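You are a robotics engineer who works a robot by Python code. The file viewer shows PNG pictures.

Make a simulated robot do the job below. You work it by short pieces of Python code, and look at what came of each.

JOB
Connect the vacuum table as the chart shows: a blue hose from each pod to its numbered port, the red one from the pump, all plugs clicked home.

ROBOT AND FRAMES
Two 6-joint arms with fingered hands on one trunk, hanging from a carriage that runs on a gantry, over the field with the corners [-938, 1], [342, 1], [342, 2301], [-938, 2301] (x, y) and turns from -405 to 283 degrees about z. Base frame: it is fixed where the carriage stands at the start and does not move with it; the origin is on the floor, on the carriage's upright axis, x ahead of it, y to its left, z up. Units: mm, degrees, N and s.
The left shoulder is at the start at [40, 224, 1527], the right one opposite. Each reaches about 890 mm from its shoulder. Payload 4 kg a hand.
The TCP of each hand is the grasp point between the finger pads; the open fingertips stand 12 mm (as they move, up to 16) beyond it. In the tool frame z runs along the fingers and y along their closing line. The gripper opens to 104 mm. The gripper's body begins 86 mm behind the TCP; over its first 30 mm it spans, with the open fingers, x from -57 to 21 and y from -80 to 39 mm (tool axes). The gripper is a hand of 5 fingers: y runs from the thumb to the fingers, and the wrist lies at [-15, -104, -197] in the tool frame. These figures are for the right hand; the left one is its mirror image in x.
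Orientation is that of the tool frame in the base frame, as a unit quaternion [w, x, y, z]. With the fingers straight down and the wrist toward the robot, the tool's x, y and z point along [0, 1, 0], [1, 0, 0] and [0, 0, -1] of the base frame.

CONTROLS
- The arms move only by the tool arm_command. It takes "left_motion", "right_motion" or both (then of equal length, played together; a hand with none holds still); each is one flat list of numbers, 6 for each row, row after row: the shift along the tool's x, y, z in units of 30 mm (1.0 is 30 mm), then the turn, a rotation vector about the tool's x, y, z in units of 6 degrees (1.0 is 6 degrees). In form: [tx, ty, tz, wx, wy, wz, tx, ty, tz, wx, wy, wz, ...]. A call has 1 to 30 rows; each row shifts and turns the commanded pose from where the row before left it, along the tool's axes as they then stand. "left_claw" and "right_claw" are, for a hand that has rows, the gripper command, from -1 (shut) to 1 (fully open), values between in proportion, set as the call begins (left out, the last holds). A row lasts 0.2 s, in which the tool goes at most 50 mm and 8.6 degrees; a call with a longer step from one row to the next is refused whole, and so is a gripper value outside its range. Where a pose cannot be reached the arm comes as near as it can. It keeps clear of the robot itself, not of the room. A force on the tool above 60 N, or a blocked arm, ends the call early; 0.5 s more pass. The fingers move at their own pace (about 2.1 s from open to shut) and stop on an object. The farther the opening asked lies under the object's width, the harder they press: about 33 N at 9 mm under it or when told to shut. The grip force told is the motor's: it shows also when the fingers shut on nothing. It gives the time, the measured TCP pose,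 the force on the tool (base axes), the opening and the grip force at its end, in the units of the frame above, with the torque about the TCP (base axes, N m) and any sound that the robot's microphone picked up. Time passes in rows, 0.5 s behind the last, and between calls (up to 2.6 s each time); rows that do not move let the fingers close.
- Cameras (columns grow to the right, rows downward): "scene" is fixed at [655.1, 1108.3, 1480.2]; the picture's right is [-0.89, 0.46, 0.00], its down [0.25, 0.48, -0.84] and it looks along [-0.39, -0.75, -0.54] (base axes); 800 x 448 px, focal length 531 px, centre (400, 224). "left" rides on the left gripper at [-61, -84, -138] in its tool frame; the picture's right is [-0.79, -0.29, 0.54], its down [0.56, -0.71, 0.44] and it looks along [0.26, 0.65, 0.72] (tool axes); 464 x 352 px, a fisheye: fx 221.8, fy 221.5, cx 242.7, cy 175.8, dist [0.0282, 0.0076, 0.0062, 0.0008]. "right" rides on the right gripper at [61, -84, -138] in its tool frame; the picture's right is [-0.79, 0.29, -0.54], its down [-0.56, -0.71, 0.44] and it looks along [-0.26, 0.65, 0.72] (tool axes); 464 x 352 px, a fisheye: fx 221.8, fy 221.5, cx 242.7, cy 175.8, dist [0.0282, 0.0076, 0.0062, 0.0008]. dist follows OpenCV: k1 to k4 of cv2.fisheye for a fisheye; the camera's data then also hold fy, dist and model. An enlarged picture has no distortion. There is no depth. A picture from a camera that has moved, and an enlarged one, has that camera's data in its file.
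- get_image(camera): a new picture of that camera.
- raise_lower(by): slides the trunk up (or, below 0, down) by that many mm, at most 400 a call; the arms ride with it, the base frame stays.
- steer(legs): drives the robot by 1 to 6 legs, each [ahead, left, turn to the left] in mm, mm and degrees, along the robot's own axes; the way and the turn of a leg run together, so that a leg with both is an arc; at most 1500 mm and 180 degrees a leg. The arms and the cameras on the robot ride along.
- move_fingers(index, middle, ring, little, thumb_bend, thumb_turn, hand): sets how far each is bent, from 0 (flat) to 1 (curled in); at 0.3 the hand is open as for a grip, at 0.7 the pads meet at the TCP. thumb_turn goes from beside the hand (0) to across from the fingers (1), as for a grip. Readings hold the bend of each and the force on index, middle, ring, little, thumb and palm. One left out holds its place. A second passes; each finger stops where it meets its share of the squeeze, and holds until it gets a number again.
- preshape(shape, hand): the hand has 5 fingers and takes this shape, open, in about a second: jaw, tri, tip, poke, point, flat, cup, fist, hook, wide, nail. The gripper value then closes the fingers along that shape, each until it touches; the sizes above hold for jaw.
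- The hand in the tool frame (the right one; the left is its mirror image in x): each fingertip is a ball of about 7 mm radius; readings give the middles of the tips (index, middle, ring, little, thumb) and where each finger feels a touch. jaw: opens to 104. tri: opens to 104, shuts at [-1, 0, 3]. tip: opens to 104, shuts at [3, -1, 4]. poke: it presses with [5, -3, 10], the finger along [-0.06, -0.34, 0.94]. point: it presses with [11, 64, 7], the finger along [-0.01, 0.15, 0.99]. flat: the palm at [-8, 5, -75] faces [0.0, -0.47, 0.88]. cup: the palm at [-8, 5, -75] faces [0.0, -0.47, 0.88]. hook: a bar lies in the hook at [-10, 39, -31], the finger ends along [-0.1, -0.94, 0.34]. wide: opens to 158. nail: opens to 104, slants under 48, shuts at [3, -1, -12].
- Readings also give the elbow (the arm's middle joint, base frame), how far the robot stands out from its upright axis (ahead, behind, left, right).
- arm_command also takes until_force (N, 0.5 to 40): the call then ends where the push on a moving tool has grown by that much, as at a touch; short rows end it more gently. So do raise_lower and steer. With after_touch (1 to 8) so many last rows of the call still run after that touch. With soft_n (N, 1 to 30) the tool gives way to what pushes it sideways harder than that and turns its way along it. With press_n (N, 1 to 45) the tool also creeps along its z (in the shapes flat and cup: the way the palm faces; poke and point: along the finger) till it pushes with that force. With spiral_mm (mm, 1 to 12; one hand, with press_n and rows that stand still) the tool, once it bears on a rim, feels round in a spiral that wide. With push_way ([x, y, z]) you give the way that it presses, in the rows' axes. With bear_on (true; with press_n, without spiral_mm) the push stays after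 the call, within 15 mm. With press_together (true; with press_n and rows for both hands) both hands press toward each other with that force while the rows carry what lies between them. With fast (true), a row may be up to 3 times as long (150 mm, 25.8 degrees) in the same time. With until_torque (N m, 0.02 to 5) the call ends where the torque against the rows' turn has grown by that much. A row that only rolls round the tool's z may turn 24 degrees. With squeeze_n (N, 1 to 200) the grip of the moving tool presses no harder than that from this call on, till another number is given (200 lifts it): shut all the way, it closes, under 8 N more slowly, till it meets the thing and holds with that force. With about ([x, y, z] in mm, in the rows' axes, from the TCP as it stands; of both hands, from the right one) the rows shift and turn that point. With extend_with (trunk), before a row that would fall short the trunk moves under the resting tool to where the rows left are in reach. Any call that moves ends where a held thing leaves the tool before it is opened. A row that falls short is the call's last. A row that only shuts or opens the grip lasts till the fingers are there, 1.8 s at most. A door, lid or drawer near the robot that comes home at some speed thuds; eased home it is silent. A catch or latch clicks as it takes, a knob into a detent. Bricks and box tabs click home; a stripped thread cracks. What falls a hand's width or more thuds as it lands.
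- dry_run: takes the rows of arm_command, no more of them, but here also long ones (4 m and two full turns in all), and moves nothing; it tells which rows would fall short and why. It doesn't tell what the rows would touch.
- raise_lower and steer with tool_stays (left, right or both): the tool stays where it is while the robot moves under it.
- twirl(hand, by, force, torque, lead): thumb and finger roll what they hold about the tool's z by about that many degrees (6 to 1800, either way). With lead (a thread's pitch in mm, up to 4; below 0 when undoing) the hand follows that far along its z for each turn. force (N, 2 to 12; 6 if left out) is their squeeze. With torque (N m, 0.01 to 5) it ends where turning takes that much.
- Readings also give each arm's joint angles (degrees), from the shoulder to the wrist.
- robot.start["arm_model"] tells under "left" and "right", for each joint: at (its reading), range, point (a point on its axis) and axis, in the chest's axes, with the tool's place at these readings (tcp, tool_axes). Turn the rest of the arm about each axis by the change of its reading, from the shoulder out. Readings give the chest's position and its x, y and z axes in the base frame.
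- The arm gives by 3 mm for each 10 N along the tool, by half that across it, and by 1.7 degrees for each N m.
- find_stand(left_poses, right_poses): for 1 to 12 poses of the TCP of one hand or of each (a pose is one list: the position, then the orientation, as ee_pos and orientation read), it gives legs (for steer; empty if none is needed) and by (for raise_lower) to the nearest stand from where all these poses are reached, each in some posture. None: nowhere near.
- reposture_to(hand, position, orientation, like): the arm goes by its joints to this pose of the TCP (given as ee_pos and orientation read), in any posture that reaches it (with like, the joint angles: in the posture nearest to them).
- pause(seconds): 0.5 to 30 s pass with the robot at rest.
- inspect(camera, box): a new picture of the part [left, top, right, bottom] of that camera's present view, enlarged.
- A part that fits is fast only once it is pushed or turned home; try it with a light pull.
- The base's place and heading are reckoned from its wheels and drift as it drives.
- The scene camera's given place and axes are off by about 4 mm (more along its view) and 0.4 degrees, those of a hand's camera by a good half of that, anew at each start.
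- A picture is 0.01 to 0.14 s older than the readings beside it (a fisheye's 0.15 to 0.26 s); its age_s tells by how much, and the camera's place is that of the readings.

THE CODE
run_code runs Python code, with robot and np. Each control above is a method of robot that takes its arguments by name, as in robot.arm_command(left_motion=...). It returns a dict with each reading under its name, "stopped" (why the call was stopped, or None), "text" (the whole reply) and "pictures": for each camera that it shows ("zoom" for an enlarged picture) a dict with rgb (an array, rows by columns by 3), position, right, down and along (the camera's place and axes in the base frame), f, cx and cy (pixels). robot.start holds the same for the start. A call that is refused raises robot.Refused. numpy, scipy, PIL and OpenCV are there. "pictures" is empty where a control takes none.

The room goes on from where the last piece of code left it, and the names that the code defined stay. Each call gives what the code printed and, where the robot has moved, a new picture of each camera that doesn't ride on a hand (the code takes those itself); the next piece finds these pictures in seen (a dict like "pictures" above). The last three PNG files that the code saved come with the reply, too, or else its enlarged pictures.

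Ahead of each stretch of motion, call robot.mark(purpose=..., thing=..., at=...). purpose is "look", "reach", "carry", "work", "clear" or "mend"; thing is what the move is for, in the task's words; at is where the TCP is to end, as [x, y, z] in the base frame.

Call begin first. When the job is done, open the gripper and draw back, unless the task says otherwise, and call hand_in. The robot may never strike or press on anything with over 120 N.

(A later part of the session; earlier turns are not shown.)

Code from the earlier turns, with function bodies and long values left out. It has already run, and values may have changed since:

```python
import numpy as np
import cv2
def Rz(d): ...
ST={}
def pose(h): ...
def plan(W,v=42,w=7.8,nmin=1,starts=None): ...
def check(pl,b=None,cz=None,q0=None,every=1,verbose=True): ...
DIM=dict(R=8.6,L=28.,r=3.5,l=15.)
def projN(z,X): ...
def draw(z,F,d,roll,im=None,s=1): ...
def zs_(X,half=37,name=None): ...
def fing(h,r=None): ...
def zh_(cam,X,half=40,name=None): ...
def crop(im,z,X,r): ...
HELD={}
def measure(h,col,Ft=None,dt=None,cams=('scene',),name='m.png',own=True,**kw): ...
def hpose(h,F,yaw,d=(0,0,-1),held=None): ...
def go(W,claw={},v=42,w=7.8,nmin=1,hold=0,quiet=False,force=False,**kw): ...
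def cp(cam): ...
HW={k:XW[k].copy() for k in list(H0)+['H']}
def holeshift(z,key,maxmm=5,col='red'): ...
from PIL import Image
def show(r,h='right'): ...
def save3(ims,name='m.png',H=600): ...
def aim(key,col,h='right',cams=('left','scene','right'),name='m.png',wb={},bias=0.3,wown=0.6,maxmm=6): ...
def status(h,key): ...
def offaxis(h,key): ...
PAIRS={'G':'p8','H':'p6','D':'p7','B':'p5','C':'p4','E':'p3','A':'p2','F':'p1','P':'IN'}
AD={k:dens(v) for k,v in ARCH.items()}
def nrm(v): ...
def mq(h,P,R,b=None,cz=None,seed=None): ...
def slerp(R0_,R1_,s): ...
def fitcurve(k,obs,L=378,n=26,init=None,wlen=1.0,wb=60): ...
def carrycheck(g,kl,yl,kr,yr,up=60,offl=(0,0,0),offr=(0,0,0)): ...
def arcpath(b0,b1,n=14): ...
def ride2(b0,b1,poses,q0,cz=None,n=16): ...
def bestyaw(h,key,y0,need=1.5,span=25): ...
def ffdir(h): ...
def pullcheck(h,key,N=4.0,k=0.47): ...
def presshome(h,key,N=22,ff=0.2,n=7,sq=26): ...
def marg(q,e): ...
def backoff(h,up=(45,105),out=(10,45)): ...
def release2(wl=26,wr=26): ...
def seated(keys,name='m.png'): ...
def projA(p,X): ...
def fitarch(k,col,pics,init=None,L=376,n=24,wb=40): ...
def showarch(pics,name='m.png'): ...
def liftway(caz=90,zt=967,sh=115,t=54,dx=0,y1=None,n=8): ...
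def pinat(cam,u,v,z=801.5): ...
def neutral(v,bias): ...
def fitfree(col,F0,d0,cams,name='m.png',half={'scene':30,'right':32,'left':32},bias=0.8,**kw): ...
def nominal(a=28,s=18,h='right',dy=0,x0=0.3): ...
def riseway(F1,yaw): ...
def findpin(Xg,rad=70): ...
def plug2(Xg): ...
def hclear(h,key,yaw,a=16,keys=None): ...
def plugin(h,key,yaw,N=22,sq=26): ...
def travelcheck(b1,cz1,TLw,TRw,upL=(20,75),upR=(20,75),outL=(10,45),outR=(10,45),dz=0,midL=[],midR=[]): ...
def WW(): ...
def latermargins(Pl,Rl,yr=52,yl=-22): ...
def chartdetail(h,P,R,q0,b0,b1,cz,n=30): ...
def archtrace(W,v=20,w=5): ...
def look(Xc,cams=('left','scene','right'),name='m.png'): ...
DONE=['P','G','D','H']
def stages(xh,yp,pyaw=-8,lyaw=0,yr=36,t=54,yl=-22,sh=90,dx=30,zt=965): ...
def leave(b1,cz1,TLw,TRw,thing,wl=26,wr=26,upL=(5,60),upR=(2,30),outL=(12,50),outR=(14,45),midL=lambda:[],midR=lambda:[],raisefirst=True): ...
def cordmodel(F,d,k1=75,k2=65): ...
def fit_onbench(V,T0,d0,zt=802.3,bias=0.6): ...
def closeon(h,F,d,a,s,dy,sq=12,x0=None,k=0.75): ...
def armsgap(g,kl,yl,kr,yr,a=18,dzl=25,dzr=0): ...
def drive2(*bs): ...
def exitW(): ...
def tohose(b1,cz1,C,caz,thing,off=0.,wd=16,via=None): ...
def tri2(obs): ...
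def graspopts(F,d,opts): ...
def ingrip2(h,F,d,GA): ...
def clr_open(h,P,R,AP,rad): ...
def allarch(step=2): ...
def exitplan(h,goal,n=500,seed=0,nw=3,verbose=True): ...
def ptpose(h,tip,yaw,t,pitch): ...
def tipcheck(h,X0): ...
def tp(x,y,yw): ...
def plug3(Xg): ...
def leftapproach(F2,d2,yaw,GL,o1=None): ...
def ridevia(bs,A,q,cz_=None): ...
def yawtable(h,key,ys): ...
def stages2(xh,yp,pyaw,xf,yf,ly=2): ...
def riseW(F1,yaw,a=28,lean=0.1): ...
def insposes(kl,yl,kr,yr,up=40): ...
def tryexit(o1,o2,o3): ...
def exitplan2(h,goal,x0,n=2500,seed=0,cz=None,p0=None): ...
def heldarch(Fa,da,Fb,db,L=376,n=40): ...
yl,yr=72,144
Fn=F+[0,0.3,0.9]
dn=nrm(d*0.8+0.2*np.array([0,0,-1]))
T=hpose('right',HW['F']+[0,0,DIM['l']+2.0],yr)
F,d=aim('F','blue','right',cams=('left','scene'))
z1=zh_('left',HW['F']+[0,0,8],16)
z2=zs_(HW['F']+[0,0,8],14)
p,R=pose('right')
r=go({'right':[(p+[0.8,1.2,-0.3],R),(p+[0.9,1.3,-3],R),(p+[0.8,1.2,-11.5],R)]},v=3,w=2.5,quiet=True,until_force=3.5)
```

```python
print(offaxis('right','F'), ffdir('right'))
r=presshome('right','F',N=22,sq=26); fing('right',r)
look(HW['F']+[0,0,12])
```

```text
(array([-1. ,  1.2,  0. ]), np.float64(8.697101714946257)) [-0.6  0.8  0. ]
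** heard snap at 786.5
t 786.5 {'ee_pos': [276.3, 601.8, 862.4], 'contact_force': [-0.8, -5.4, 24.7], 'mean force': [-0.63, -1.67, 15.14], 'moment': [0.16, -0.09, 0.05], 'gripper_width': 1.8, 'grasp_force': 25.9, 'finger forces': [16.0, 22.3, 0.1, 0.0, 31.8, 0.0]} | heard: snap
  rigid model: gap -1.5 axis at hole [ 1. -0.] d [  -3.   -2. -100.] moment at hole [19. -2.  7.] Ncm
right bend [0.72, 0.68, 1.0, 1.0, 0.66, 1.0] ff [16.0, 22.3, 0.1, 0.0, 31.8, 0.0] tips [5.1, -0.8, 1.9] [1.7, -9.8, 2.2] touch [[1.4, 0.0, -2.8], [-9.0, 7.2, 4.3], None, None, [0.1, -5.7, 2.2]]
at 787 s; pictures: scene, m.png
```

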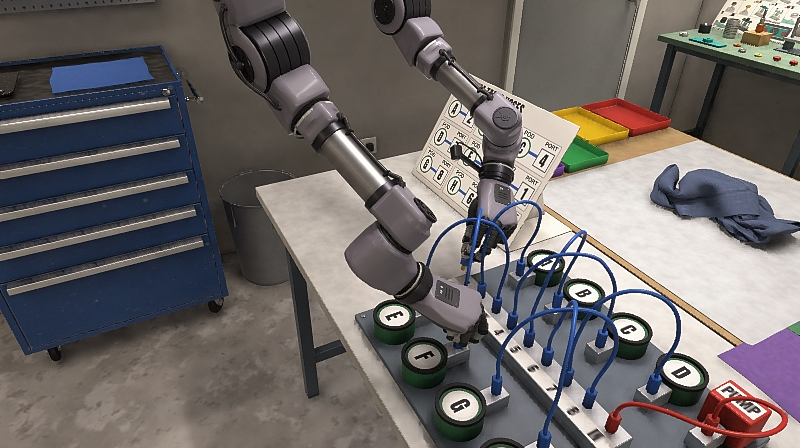

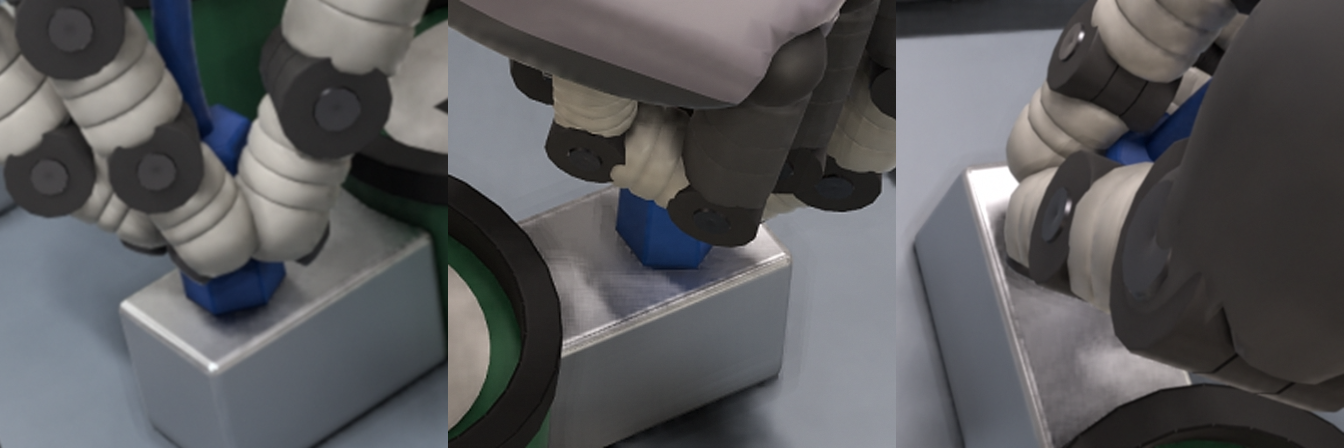

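```python
r=pullcheck('right','F'); fing('right',r); look(HW['F']+[0,0,12],name='a.png')
measure('left','blue',cams=('right','scene'),bias=0.3,wp=4,name='b.png')
yawtable('left','p1',(66,72,78))
```

```text
t 788.0 {'ee_pos': [275.7, 602.4, 865.3], 'contact_force': [1.5, 2.4, -8.0], 'mean force': [1.12, 1.63, -8.2], 'moment': [0.08, 0.05, 0.02], 'gripper_width': 0.1, 'grasp_force': 25.7, 'finger forces': [0.0, 18.8, 0.0, 0.1, 23.6, 0.0]} | heard: None
  rose 2.9
right bend [0.72, 0.67, 1.0, 1.0, 0.67, 1.0] ff [0.0, 18.8, 0.0, 0.1, 23.6, 0.0] tips [4.9, -2.1, 2.4] [-0.4, -11.6, 2.1] touch [None, [-8.9, 7.4, 5.3], None, None, [-1.3, -6.0, 2.6]]
left F [181.1 466.9 879.9] d [ 11. -14. -98.] tip [182.8 464.8 865. ] | tool F [ 5.4  0.5 23.7] d [ 24. -22.  95.] a=14.2 roll 25 score 817
left 66 [(7.1, 6), (7.4, 7), (7.9, 8), (8.2, 8)] lowest 852
left 72 [(6.1, 9), (6.5, 9), (7.1, 10), (7.4, 10)] lowest 852
left 78 [(4.9, 11), (5.4, 12), (6.1, 13), (6.5, 13)] lowest 852
at 788 s; pictures: scene, a.png, b.png
```

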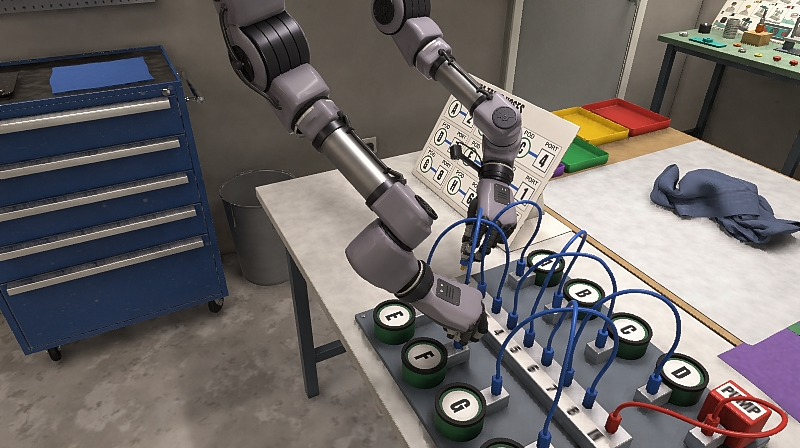

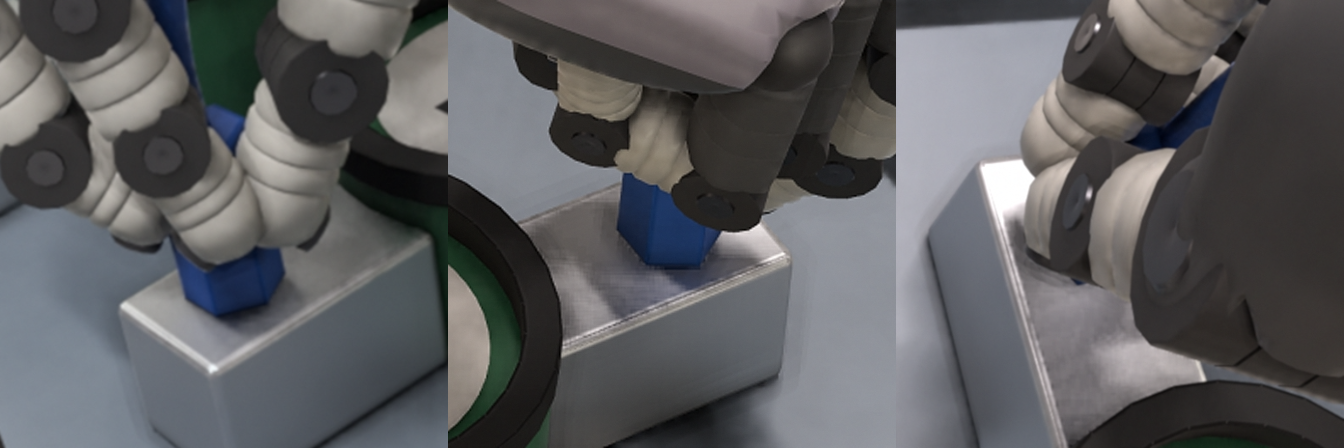

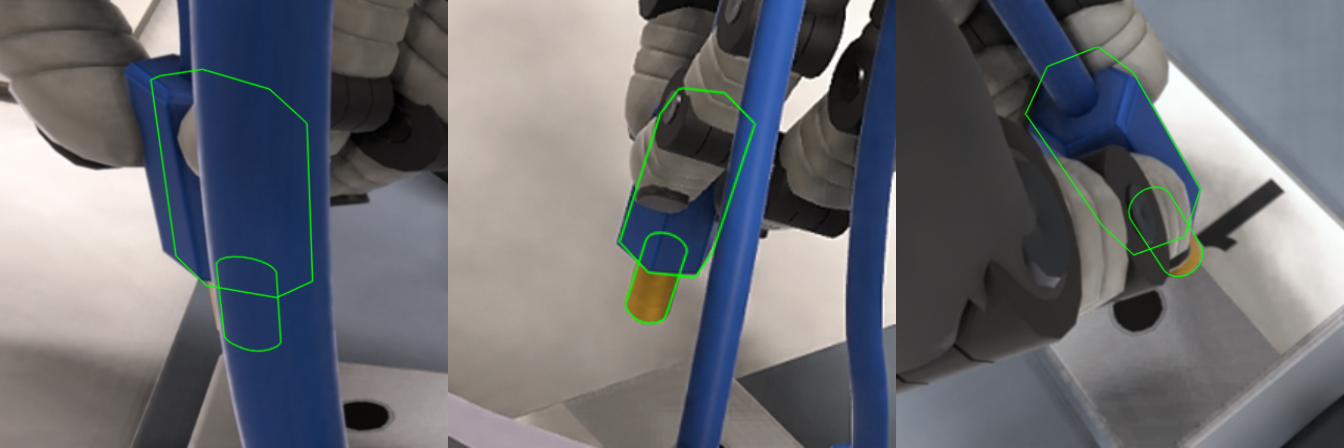

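```python
measure('left','blue',cams=('scene',),bias=0.3,wp=4,name='b.png')
yl=70
pR,RR=pose('right'); f=np.array(ST['right_contact_force']); pL,RL=pose('left')
PL=hpose('left',HW['p1']+[0,0,DIM['l']+7],yl)
W={'left':[(PL[0]+[0,-2,7],slerp(RL,PL[1],0.8)),PL],'right':[(pR+f*[0.15,0.15,0.25],RR)]}
q=archtrace(W,v=10,w=4)
robot.mark(purpose='carry',thing='blue hose plug to port 1',at=[float(x) for x in PL[0]])
go(W,v=10,w=4,hold=1)
aim('p1','blue','left',cams=('right','scene','left'))
```

```text
left F [181.1 466.9 879.9] d [ 12. -14. -98.] tip [183.  464.8 864.9] | tool F [ 5.5  0.5 23.7] d [ 23. -22.  95.] a=13.5 roll 27 score 440
left ikerr 0.0 chart (113, 'wrist', 0) qend [-14.  -5.   0.  75.  58. -43. -76.] maxdq 6.0 j2min -5.0 j6 -51.0 -43.0
right ikerr 0.0 chart (329, 'index', 0) qend [  3.  -9.   0.  54.  43. -34. -66.] maxdq 0.0 j2min -10.0 j6 -34.0 -34.0
arms (108, 'index', 'index', 4)
left [(9, 'A'), (9, 'A'), (9, 'A'), (8, 'A'), (7, 'A')]
right [(44, 'G'), (44, 'G'), (44, 'G'), (44, 'G'), (44, 'G')]
5 rows, t 789.5
left pos [175.1, 471.4, 886.2] F [-0.1, -0.5, -0.9] M [-0.01, -0.04, 0.03] w 7.6 g 8.4
right pos [275.4, 602.6, 864.9] F [0.1, 0.8, -0.4] M [0.1, 0.0, -0.02] w 0.1 g 25.8
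  right hole shift -1.7 -0.8 q 0.96
  scene hole shift -1.2 2.0 q 0.30 unused
  left hole shift 0.1 1.0 q 0.81
tip-hole [0.1 1.4 6.7] d [ -3.  19. -98.] | tool F [ 5.2 -1.8 24.4] a=18.6 dy -3 score 696
at 789 s; pictures: scene, b.png, m.png
```

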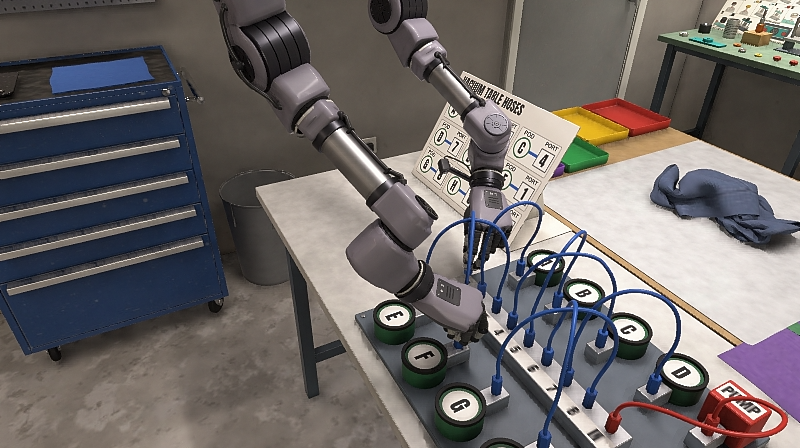

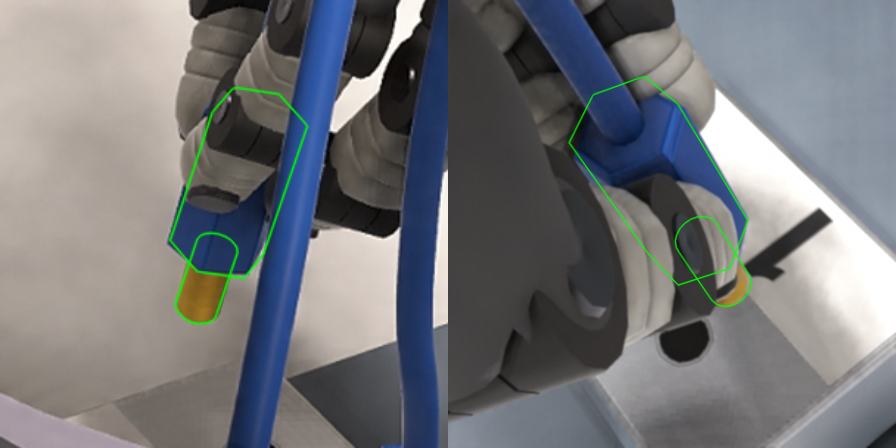

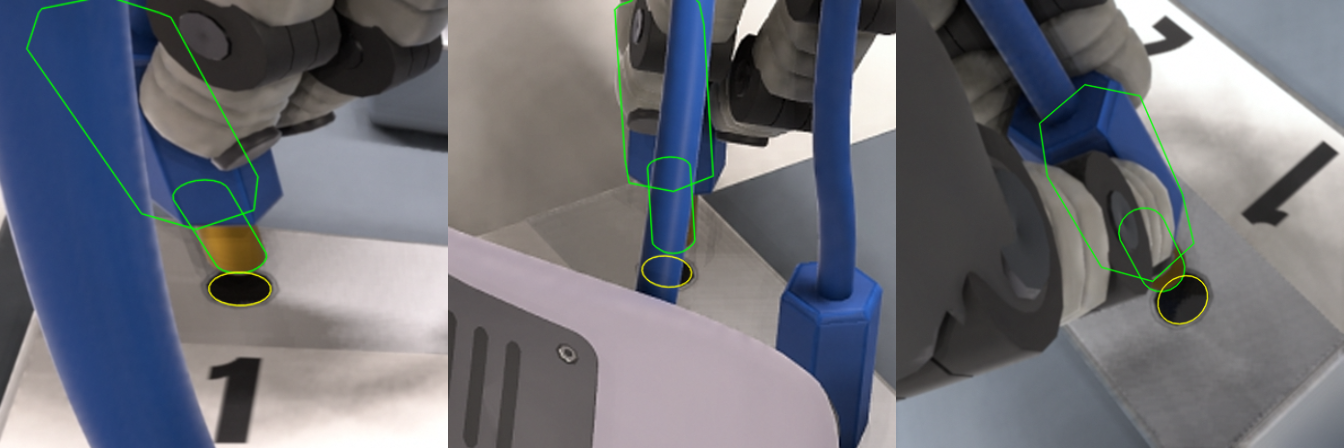

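```python
HELD['left']=(np.array([5.5,0.5,23.7]),nrm([23,-22,95]),27.)
p,R=pose('left'); F=p+R@HELD['left'][0]; d=R@HELD['left'][1]; print(F+d*DIM['l']-HW['p1'],d*100)
ZZ={}; ims=[]; raw=[]
for c in ('right','scene','left'):
    Xc=HW['p1']+[0,0,20]
    z=zs_(Xc,17) if c=='scene' else zh_(c,Xc,30 if c=='right' else 32)
    hs_=holeshift(z,'p1',6); print(c,hs_,z['rgb'].shape,z['position'].round())
    if c!='scene': z['cx']+=hs_[0]; z['cy']+=hs_[1]
    ZZ[c]=z; im=draw(z,F,d,27.); an=np.radians(np.arange(24)*15)
    cv2.polylines(im,[((projN(z,HW['p1']+np.c_[np.cos(an),np.sin(an),0*an]*4.2)-.5)*16).astype(np.int32)],True,(255,255,0),1,cv2.LINE_AA,4)
    ims.append(im); raw.append(z['rgb'])
save3(ims,'a.png',640); save3(raw,'b.png',640)
```

```text
[0.7 0.6 7.5] [  -0.4    0.1 -100. ]
right (np.float64(-8.49528931383345), np.float64(-3.7217405156185026), np.float32(0.9747352), np.float64(5.307216083233295)) (464, 464, 3) [ 334.  516. 1000.]
scene (np.float64(5.678897379922518), np.float64(0.5295327834891371), np.float32(0.28958333), np.float64(6.901618241046784)) (448, 800, 3) [ 653. 1114. 1482.]
left (np.float64(1.320089853887445), np.float64(8.11718225989589), np.float32(0.76582056), np.float64(7.444724302850712)) (464, 464, 3) [ 160.  357. 1010.]
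at 789 s; pictures: none, as the robot has not moved
```

View a.png

```text
The path a.png is not an absolute path, it should start with `/`. Maybe you meant /a.png?
```

```python
ims2=[ims[0],ims[1][:,176:624],ims[2]]; raw2=[raw[0],raw[1][:,176:624],raw[2]]
save3(ims2,'a.png',640); save3(raw2,'b.png',640)
```

```text
at 789 s; pictures: a.png, b.png
```

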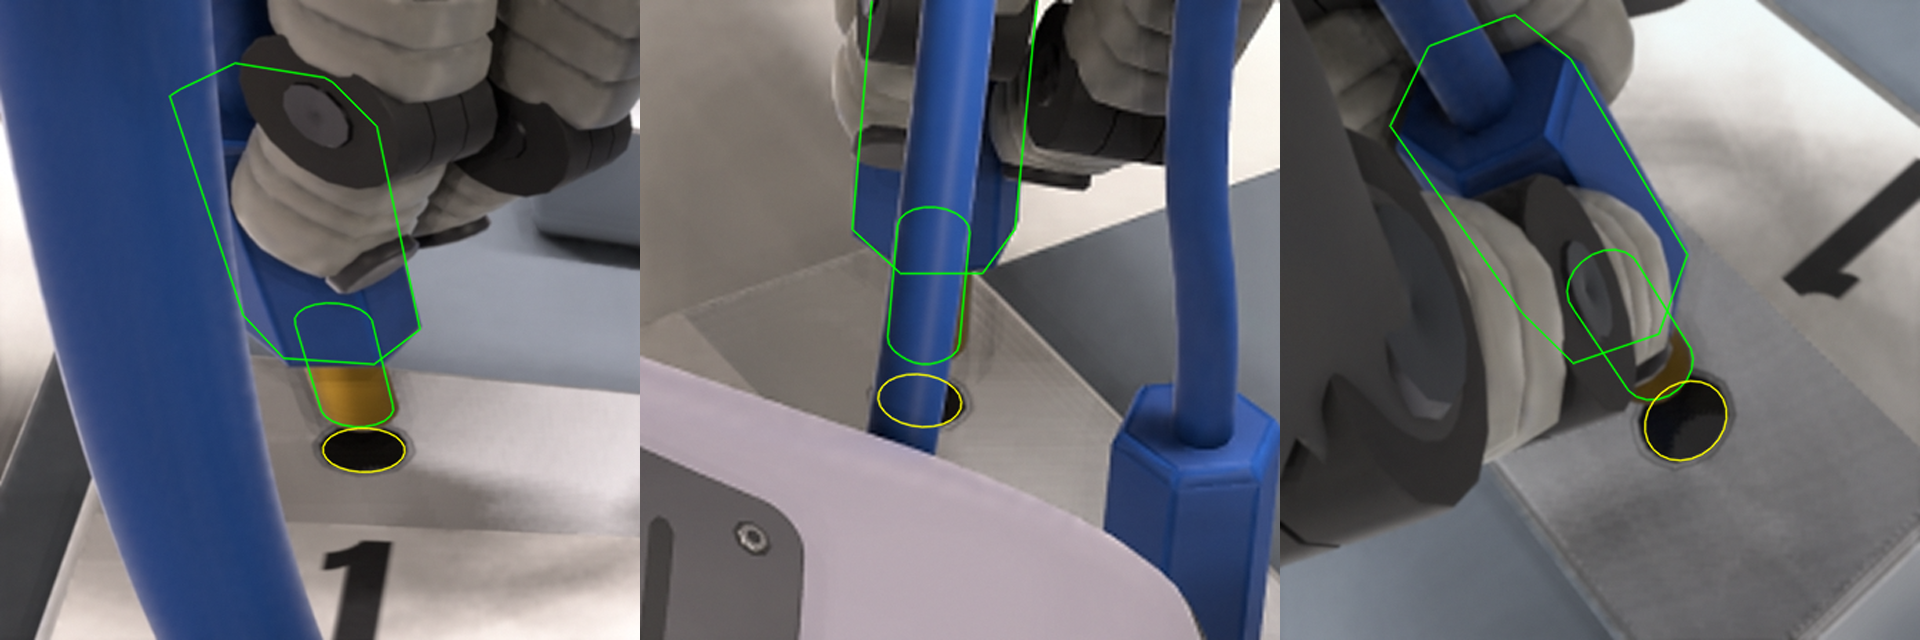

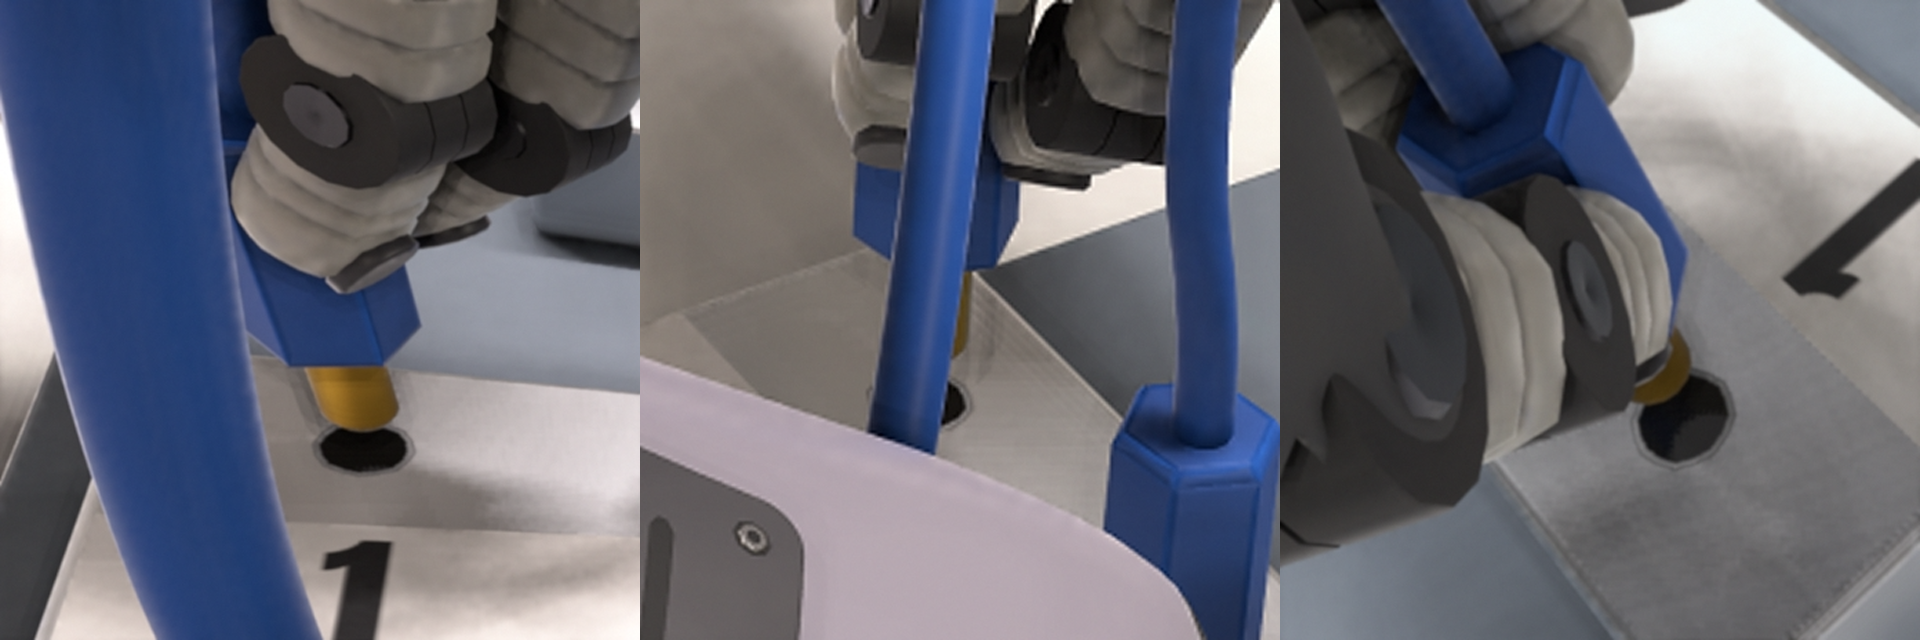

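```python
Fn=F+[-0.3,0.3,-0.3]; HELD['left']=(R.T@(Fn-p),HELD['left'][1],27.)
ok=plugin('left','p1',yl); print(ok)
```

```text
7 rows, t 791.3
STOPPED: stopped in row 7 (left hand): the force on the tool changed by as much as was asked; the commanded pose now lies on the row's line, as far along as the tool got
left pos [173.3, 471.6, 872.3] F [-1.1, 1.0, -1.3] M [-0.03, -0.01, 0.0] w 7.3 g 10.3
t 791.3 {'ee_pos': [173.3, 471.6, 872.3], 'contact_force': [-1.1, 1.0, -1.3], 'moment': [-0.03, -0.01, 0.0], 'gripper_width': 7.3, 'grasp_force': 10.3, 'finger forces': [4.3, 8.3, 0.0, 0.1, 9.2, 0.0]} | heard: None
  rigid model: gap 8.5 axis at hole [-1.1  1. ] d [   0.   -0. -100.] moment at hole [-6. -5. -1.] Ncm
** heard snap at 793.0
t 793.0 {'ee_pos': [174.4, 469.2, 860.7], 'contact_force': [-1.3, -1.2, 22.0], 'mean force': [-1.07, 1.38, 14.62], 'moment': [0.22, -0.01, 0.01], 'gripper_width': 5.9, 'grasp_force': 26.6, 'finger forces': [14.0, 23.1, 0.0, 0.0, 28.9, 0.1]} | heard: snap
  rigid model: gap -3.0 axis at hole [ 0.  -1.1] d [   1.    1. -100.] moment at hole [10.  0.  0.] Ncm
left bend [0.68, 0.65, 1.0, 1.0, 0.69, 1.0] ff [14.0, 23.1, 0.0, 0.0, 28.9, 0.1] tips [-5.7, 11.5, 4.1] [0.5, -6.6, 0.5] touch [[-5.9, 12.6, 2.0], [5.9, 10.9, 7.8], None, None, [-0.2, -0.6, 2.3]]
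t 794.4 {'ee_pos': [173.9, 470.7, 863.0], 'contact_force': [-2.0, -0.3, -7.3], 'mean force': [-2.41, 0.07, -6.15], 'moment': [0.01, 0.04, 0.03], 'gripper_width': 4.5, 'grasp_force': 26.1, 'finger forces': [14.4, 22.1, 0.0, 0.0, 24.7, 0.1]} | heard: None
  rose 2.3
True
at 794 s; pictures: scene, a.png
```

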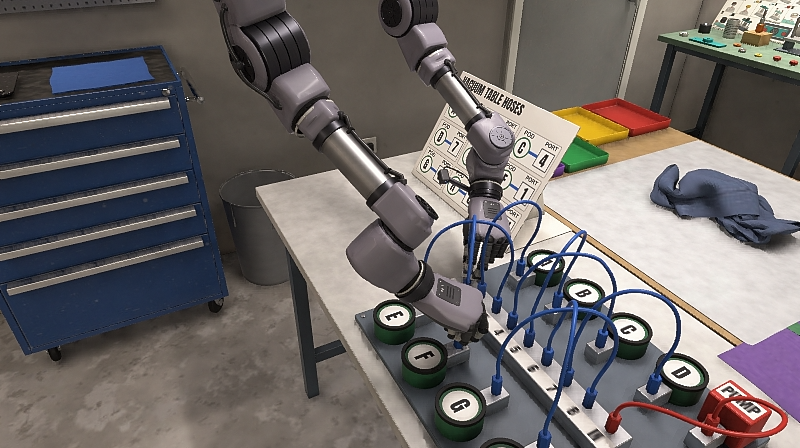

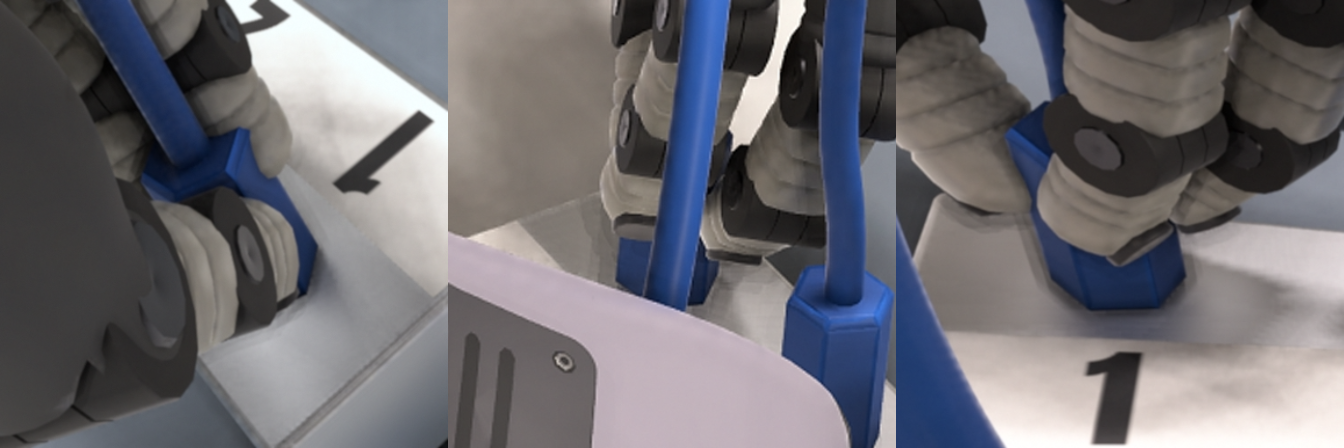

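```python
print(PAIRS)
pics=[cp(c) for c in ('scene','left','right')]
if 'F' not in AD: AD['F']=np.r_[[HW['F']+[0,0,15]],heldarch(HW['F'],np.array([0,0,-1.]),HW['p1'],np.array([0,0,-1.]),n=80),[HW['p1']+[0,0,15]]]
fitarch('F','blue',pics); 
if 'F' not in DONE: DONE.append('F')
fitarch('E','blue',pics)
showarch(pics,'m.png')
save3([pics[1]['rgb'],pics[2]['rgb']],'c.png',600)
```

```text
{'G': 'p8', 'H': 'p6', 'D': 'p7', 'B': 'p5', 'C': 'p4', 'E': 'p3', 'A': 'p2', 'F': 'p1', 'P': 'IN'}
F cost 47 top [ 219.  541. 1016.] mid [ 219.  541. 1016.]
E cost 46 top [ 209.  523. 1015.] mid [ 209.  523. 1015.]
at 794 s; pictures: m.png, c.png
```

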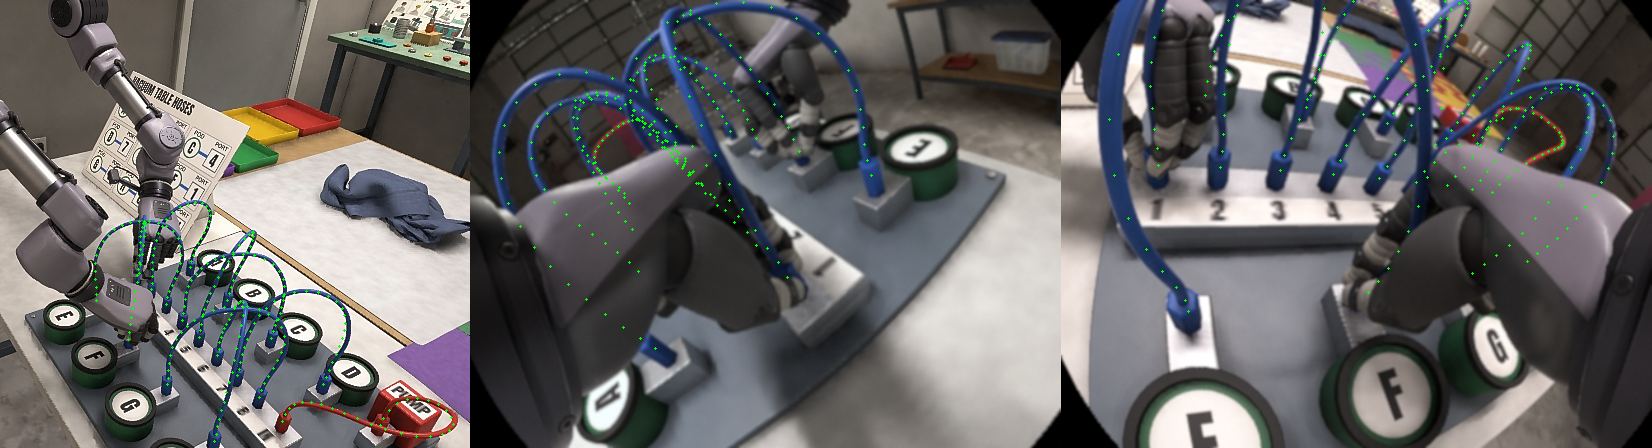

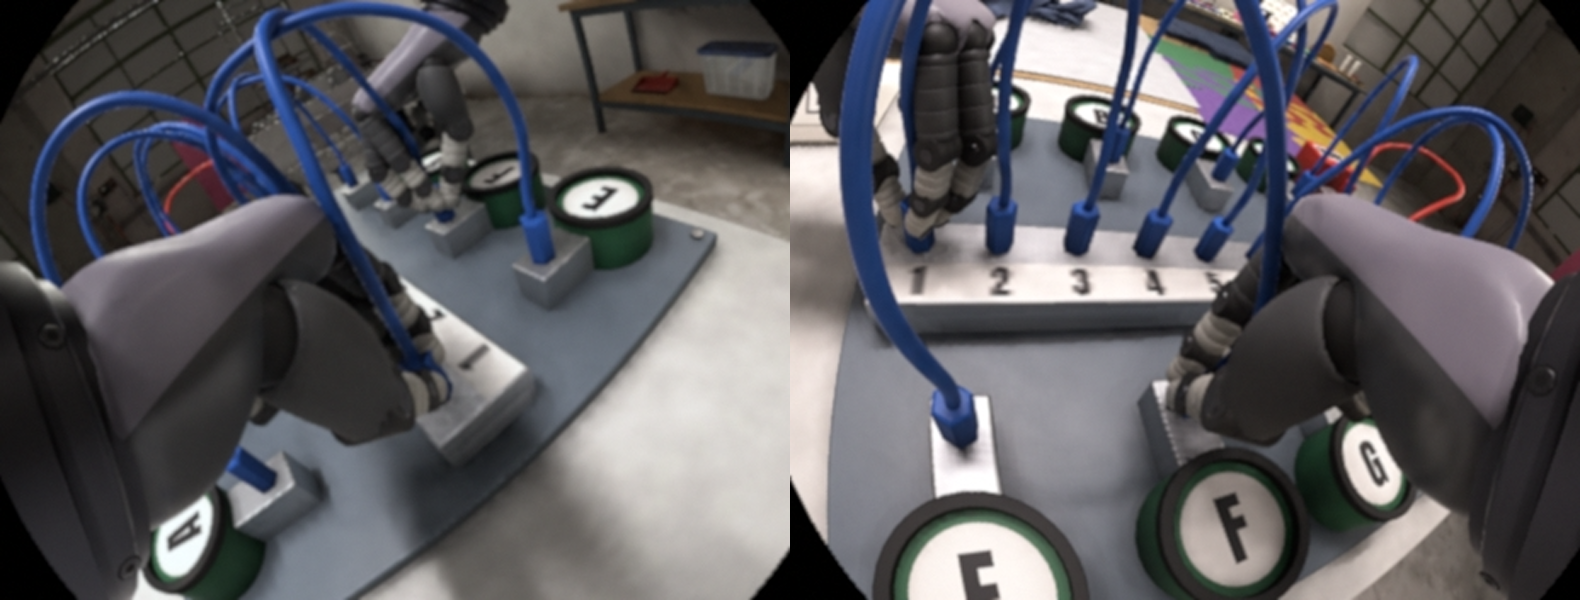

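```python
pL,RL=pose('left'); pR,RR=pose('right')
for P in ([120,370,1080],[100,390,1090],[90,380,1120]):
    for yw in (70,85): print('L',P,yw,mq('left',np.array(P,float),Rz(yw-70)@RL))
for P in ([430,600,1100],[450,580,1100],[450,620,1120]):
    for yw in (144,125): print('R',P,yw,mq('right',np.array(P,float),Rz(yw-144)@RR))
gl=(np.array([105,375,1095.]),RL); gr=(np.array([440,600,1100.]),Rz(-12)@RR)
WL=exitplan('left',gl,n=700); WR=exitplan('right',gr,n=400)
```

```text
L [120, 370, 1080] 70 2.2
L [120, 370, 1080] 85 1.9
L [100, 390, 1090] 70 2.1
L [100, 390, 1090] 85 1.7
L [90, 380, 1120] 70 0.4
L [90, 380, 1120] 85 0.0
R [430, 600, 1100] 144 3.7
R [430, 600, 1100] 125 3.1
R [450, 580, 1100] 144 3.0
R [450, 580, 1100] 125 2.4
R [450, 620, 1120] 144 3.3
R [450, 620, 1120] 125 2.6
left start -6 [[-27.0, 8.0, 20.0], [-48.0, -16.0, 65.0], [-61.0, -68.0, 176.0]] 
  clear [-6, 1, 7, 10, 18, 27, 36, 48, 56, 68, 81, 97, 114, 129, 135] 
  margins 1.5
right start -1 [[14.0, 16.0, 27.0], [25.0, 21.0, 47.0], [86.0, 11.0, 129.0]] 
  clear [-1, 4, 10, 15, 23, 36, 52, 70, 89, 109, 129, 150, 171, 187, 195] 
  margins 1.3
at 794 s; pictures: none, as the robot has not moved
```

```python
W={'left':WL,'right':WR}
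q=check(plan(W,v=24,w=6))
robot.mark(purpose='clear',thing='blue hose F to port 1',at=[float(x) for x in gr[0]])
release2(25,28)
look(HW['F']+[0,0,18],name='a.png'); look(HW['p1']+[0,0,18],name='b.png')
print(ST['left_fingertips'],ST['right_fingertips'])
```

```text
left ikerr 0.0 chart (93, 'wrist', 3) qend [-43.  14.   0. 130.  53. -52. -42.] maxdq 6.0 j2min -4.0 j6 -54.0 -40.0
right ikerr 0.0 chart (329, 'index', 0) qend [-27.   9.   0. 124.  32. -60. -21.] maxdq 7.0 j2min -10.0 j6 -60.0 -34.0
arms (106, 'index', 'index', 0)
left pos [173.9, 470.7, 863.1] F [0.0, -0.4, 0.0] M [0.01, -0.01, -0.02] w 26.6 g 0.0
right pos [275.1, 602.4, 864.3] F [-0.3, 0.8, -0.4] M [0.01, 0.01, -0.02] w 28.8 g 0.1
[[-6.6, 19.9, 3.6], [10.2, 20.5, 5.2], [25.2, -7.3, -55.3], [41.6, -9.8, -62.5], [-0.6, -21.4, 3.2]] [[7.4, 21.1, 3.5], [-11.0, 20.6, 4.0], [-26.2, -6.7, -55.2], [-42.4, -9.5, -62.1], [0.5, -21.9, 2.8]]
at 797 s; pictures: scene, a.png, b.png
```

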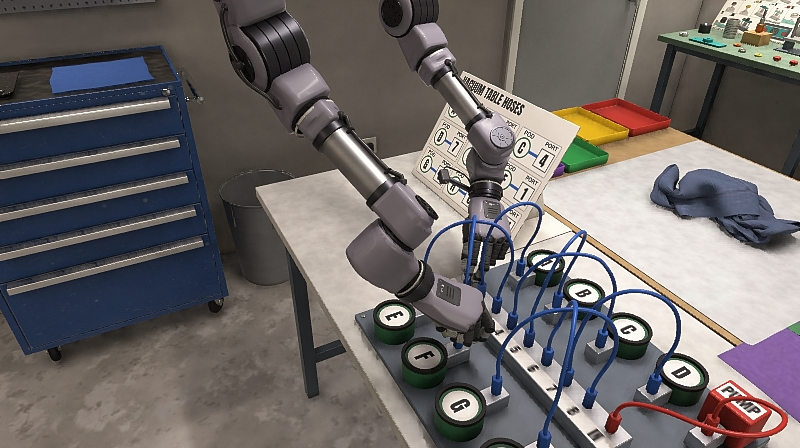

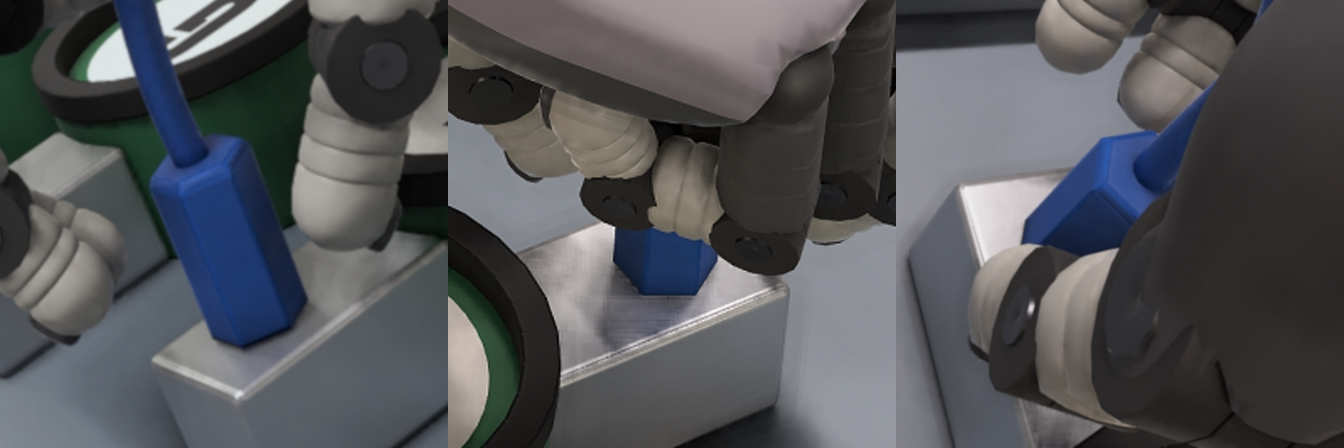

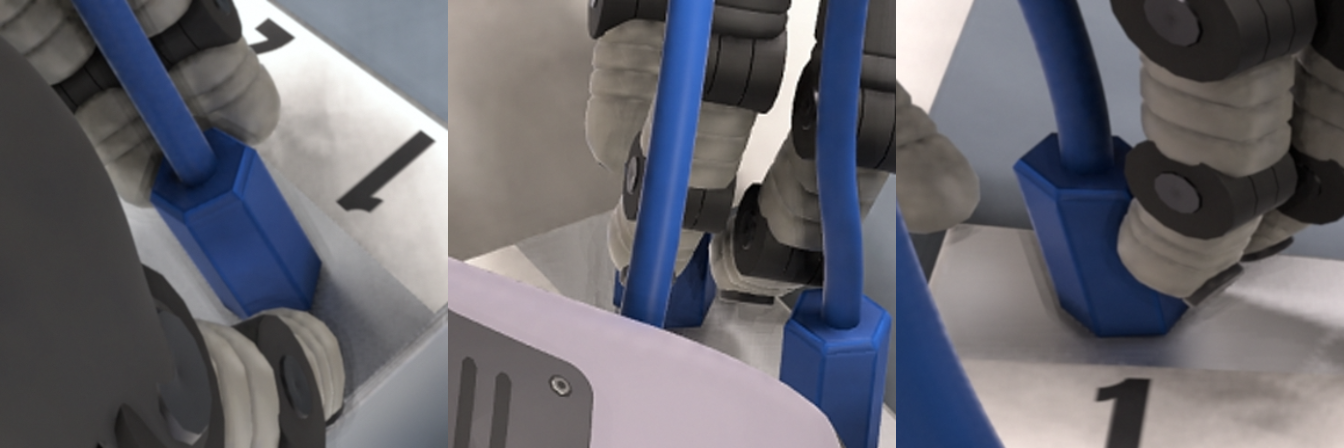

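```python
W={'left':WL[:3],'right':WR[:3]}
go(W,v=24,w=6)
go({'left':[gl],'right':[gr]},claw={'left':1,'right':1},v=24,w=6,hold=2)
```

```text
11 rows, t 799.6
left pos [113.9, 402.8, 1040.4] F [0.4, -0.4, -0.7] M [0.03, 0.01, 0.0] w 27.5 g 0.1
right pos [360.4, 611.2, 993.3] F [0.6, -0.1, 0.4] M [-0.01, -0.02, 0.0] w 28.8 g 0.0
10 rows, t 802.1
left pos [105.7, 375.6, 1096.3] F [-0.2, 0.1, 0.5] M [-0.01, -0.01, -0.01] w 99.0 g 0.0
right pos [442.1, 599.6, 1098.8] F [0.2, -0.2, 0.5] M [0.02, 0.03, 0.0] w 102.1 g 0.1
at 802 s; pictures: scene
```

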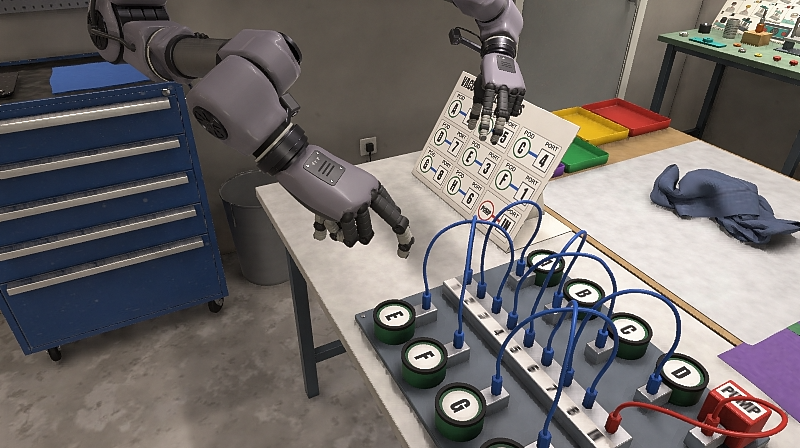

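```python
def tiles(keys,name):
    ims=[]
    for k in keys:
        z=zs_(HW[k]+[0,0,10],16); im=cv2.resize(crop(z['rgb'].copy(),z,HW[k]+[0,0,10],26),(330,330),interpolation=cv2.INTER_AREA)
        im=np.ascontiguousarray(im); cv2.putText(im,k,(6,28),cv2.FONT_HERSHEY_SIMPLEX,1,(255,255,0),2); ims.append(im)
    while len(ims)%5: ims.append(np.zeros_like(ims[0]))
    Image.fromarray(np.vstack([np.hstack(ims[i:i+5]) for i in range(0,len(ims),5)])).save(name)
tiles(['A','B','C','D','P','E','F','G','H'],'a.png')
tiles(['p1','p2','p3','p4','p5','p6','p7','p8','IN'],'b.png')
z=robot.inspect(camera='scene',box=[350,190,800,448])['pictures']['zoom']; save3([z['rgb']],'c.png',900)
```

```text
at 802 s; pictures: a.png, b.png, c.png
```

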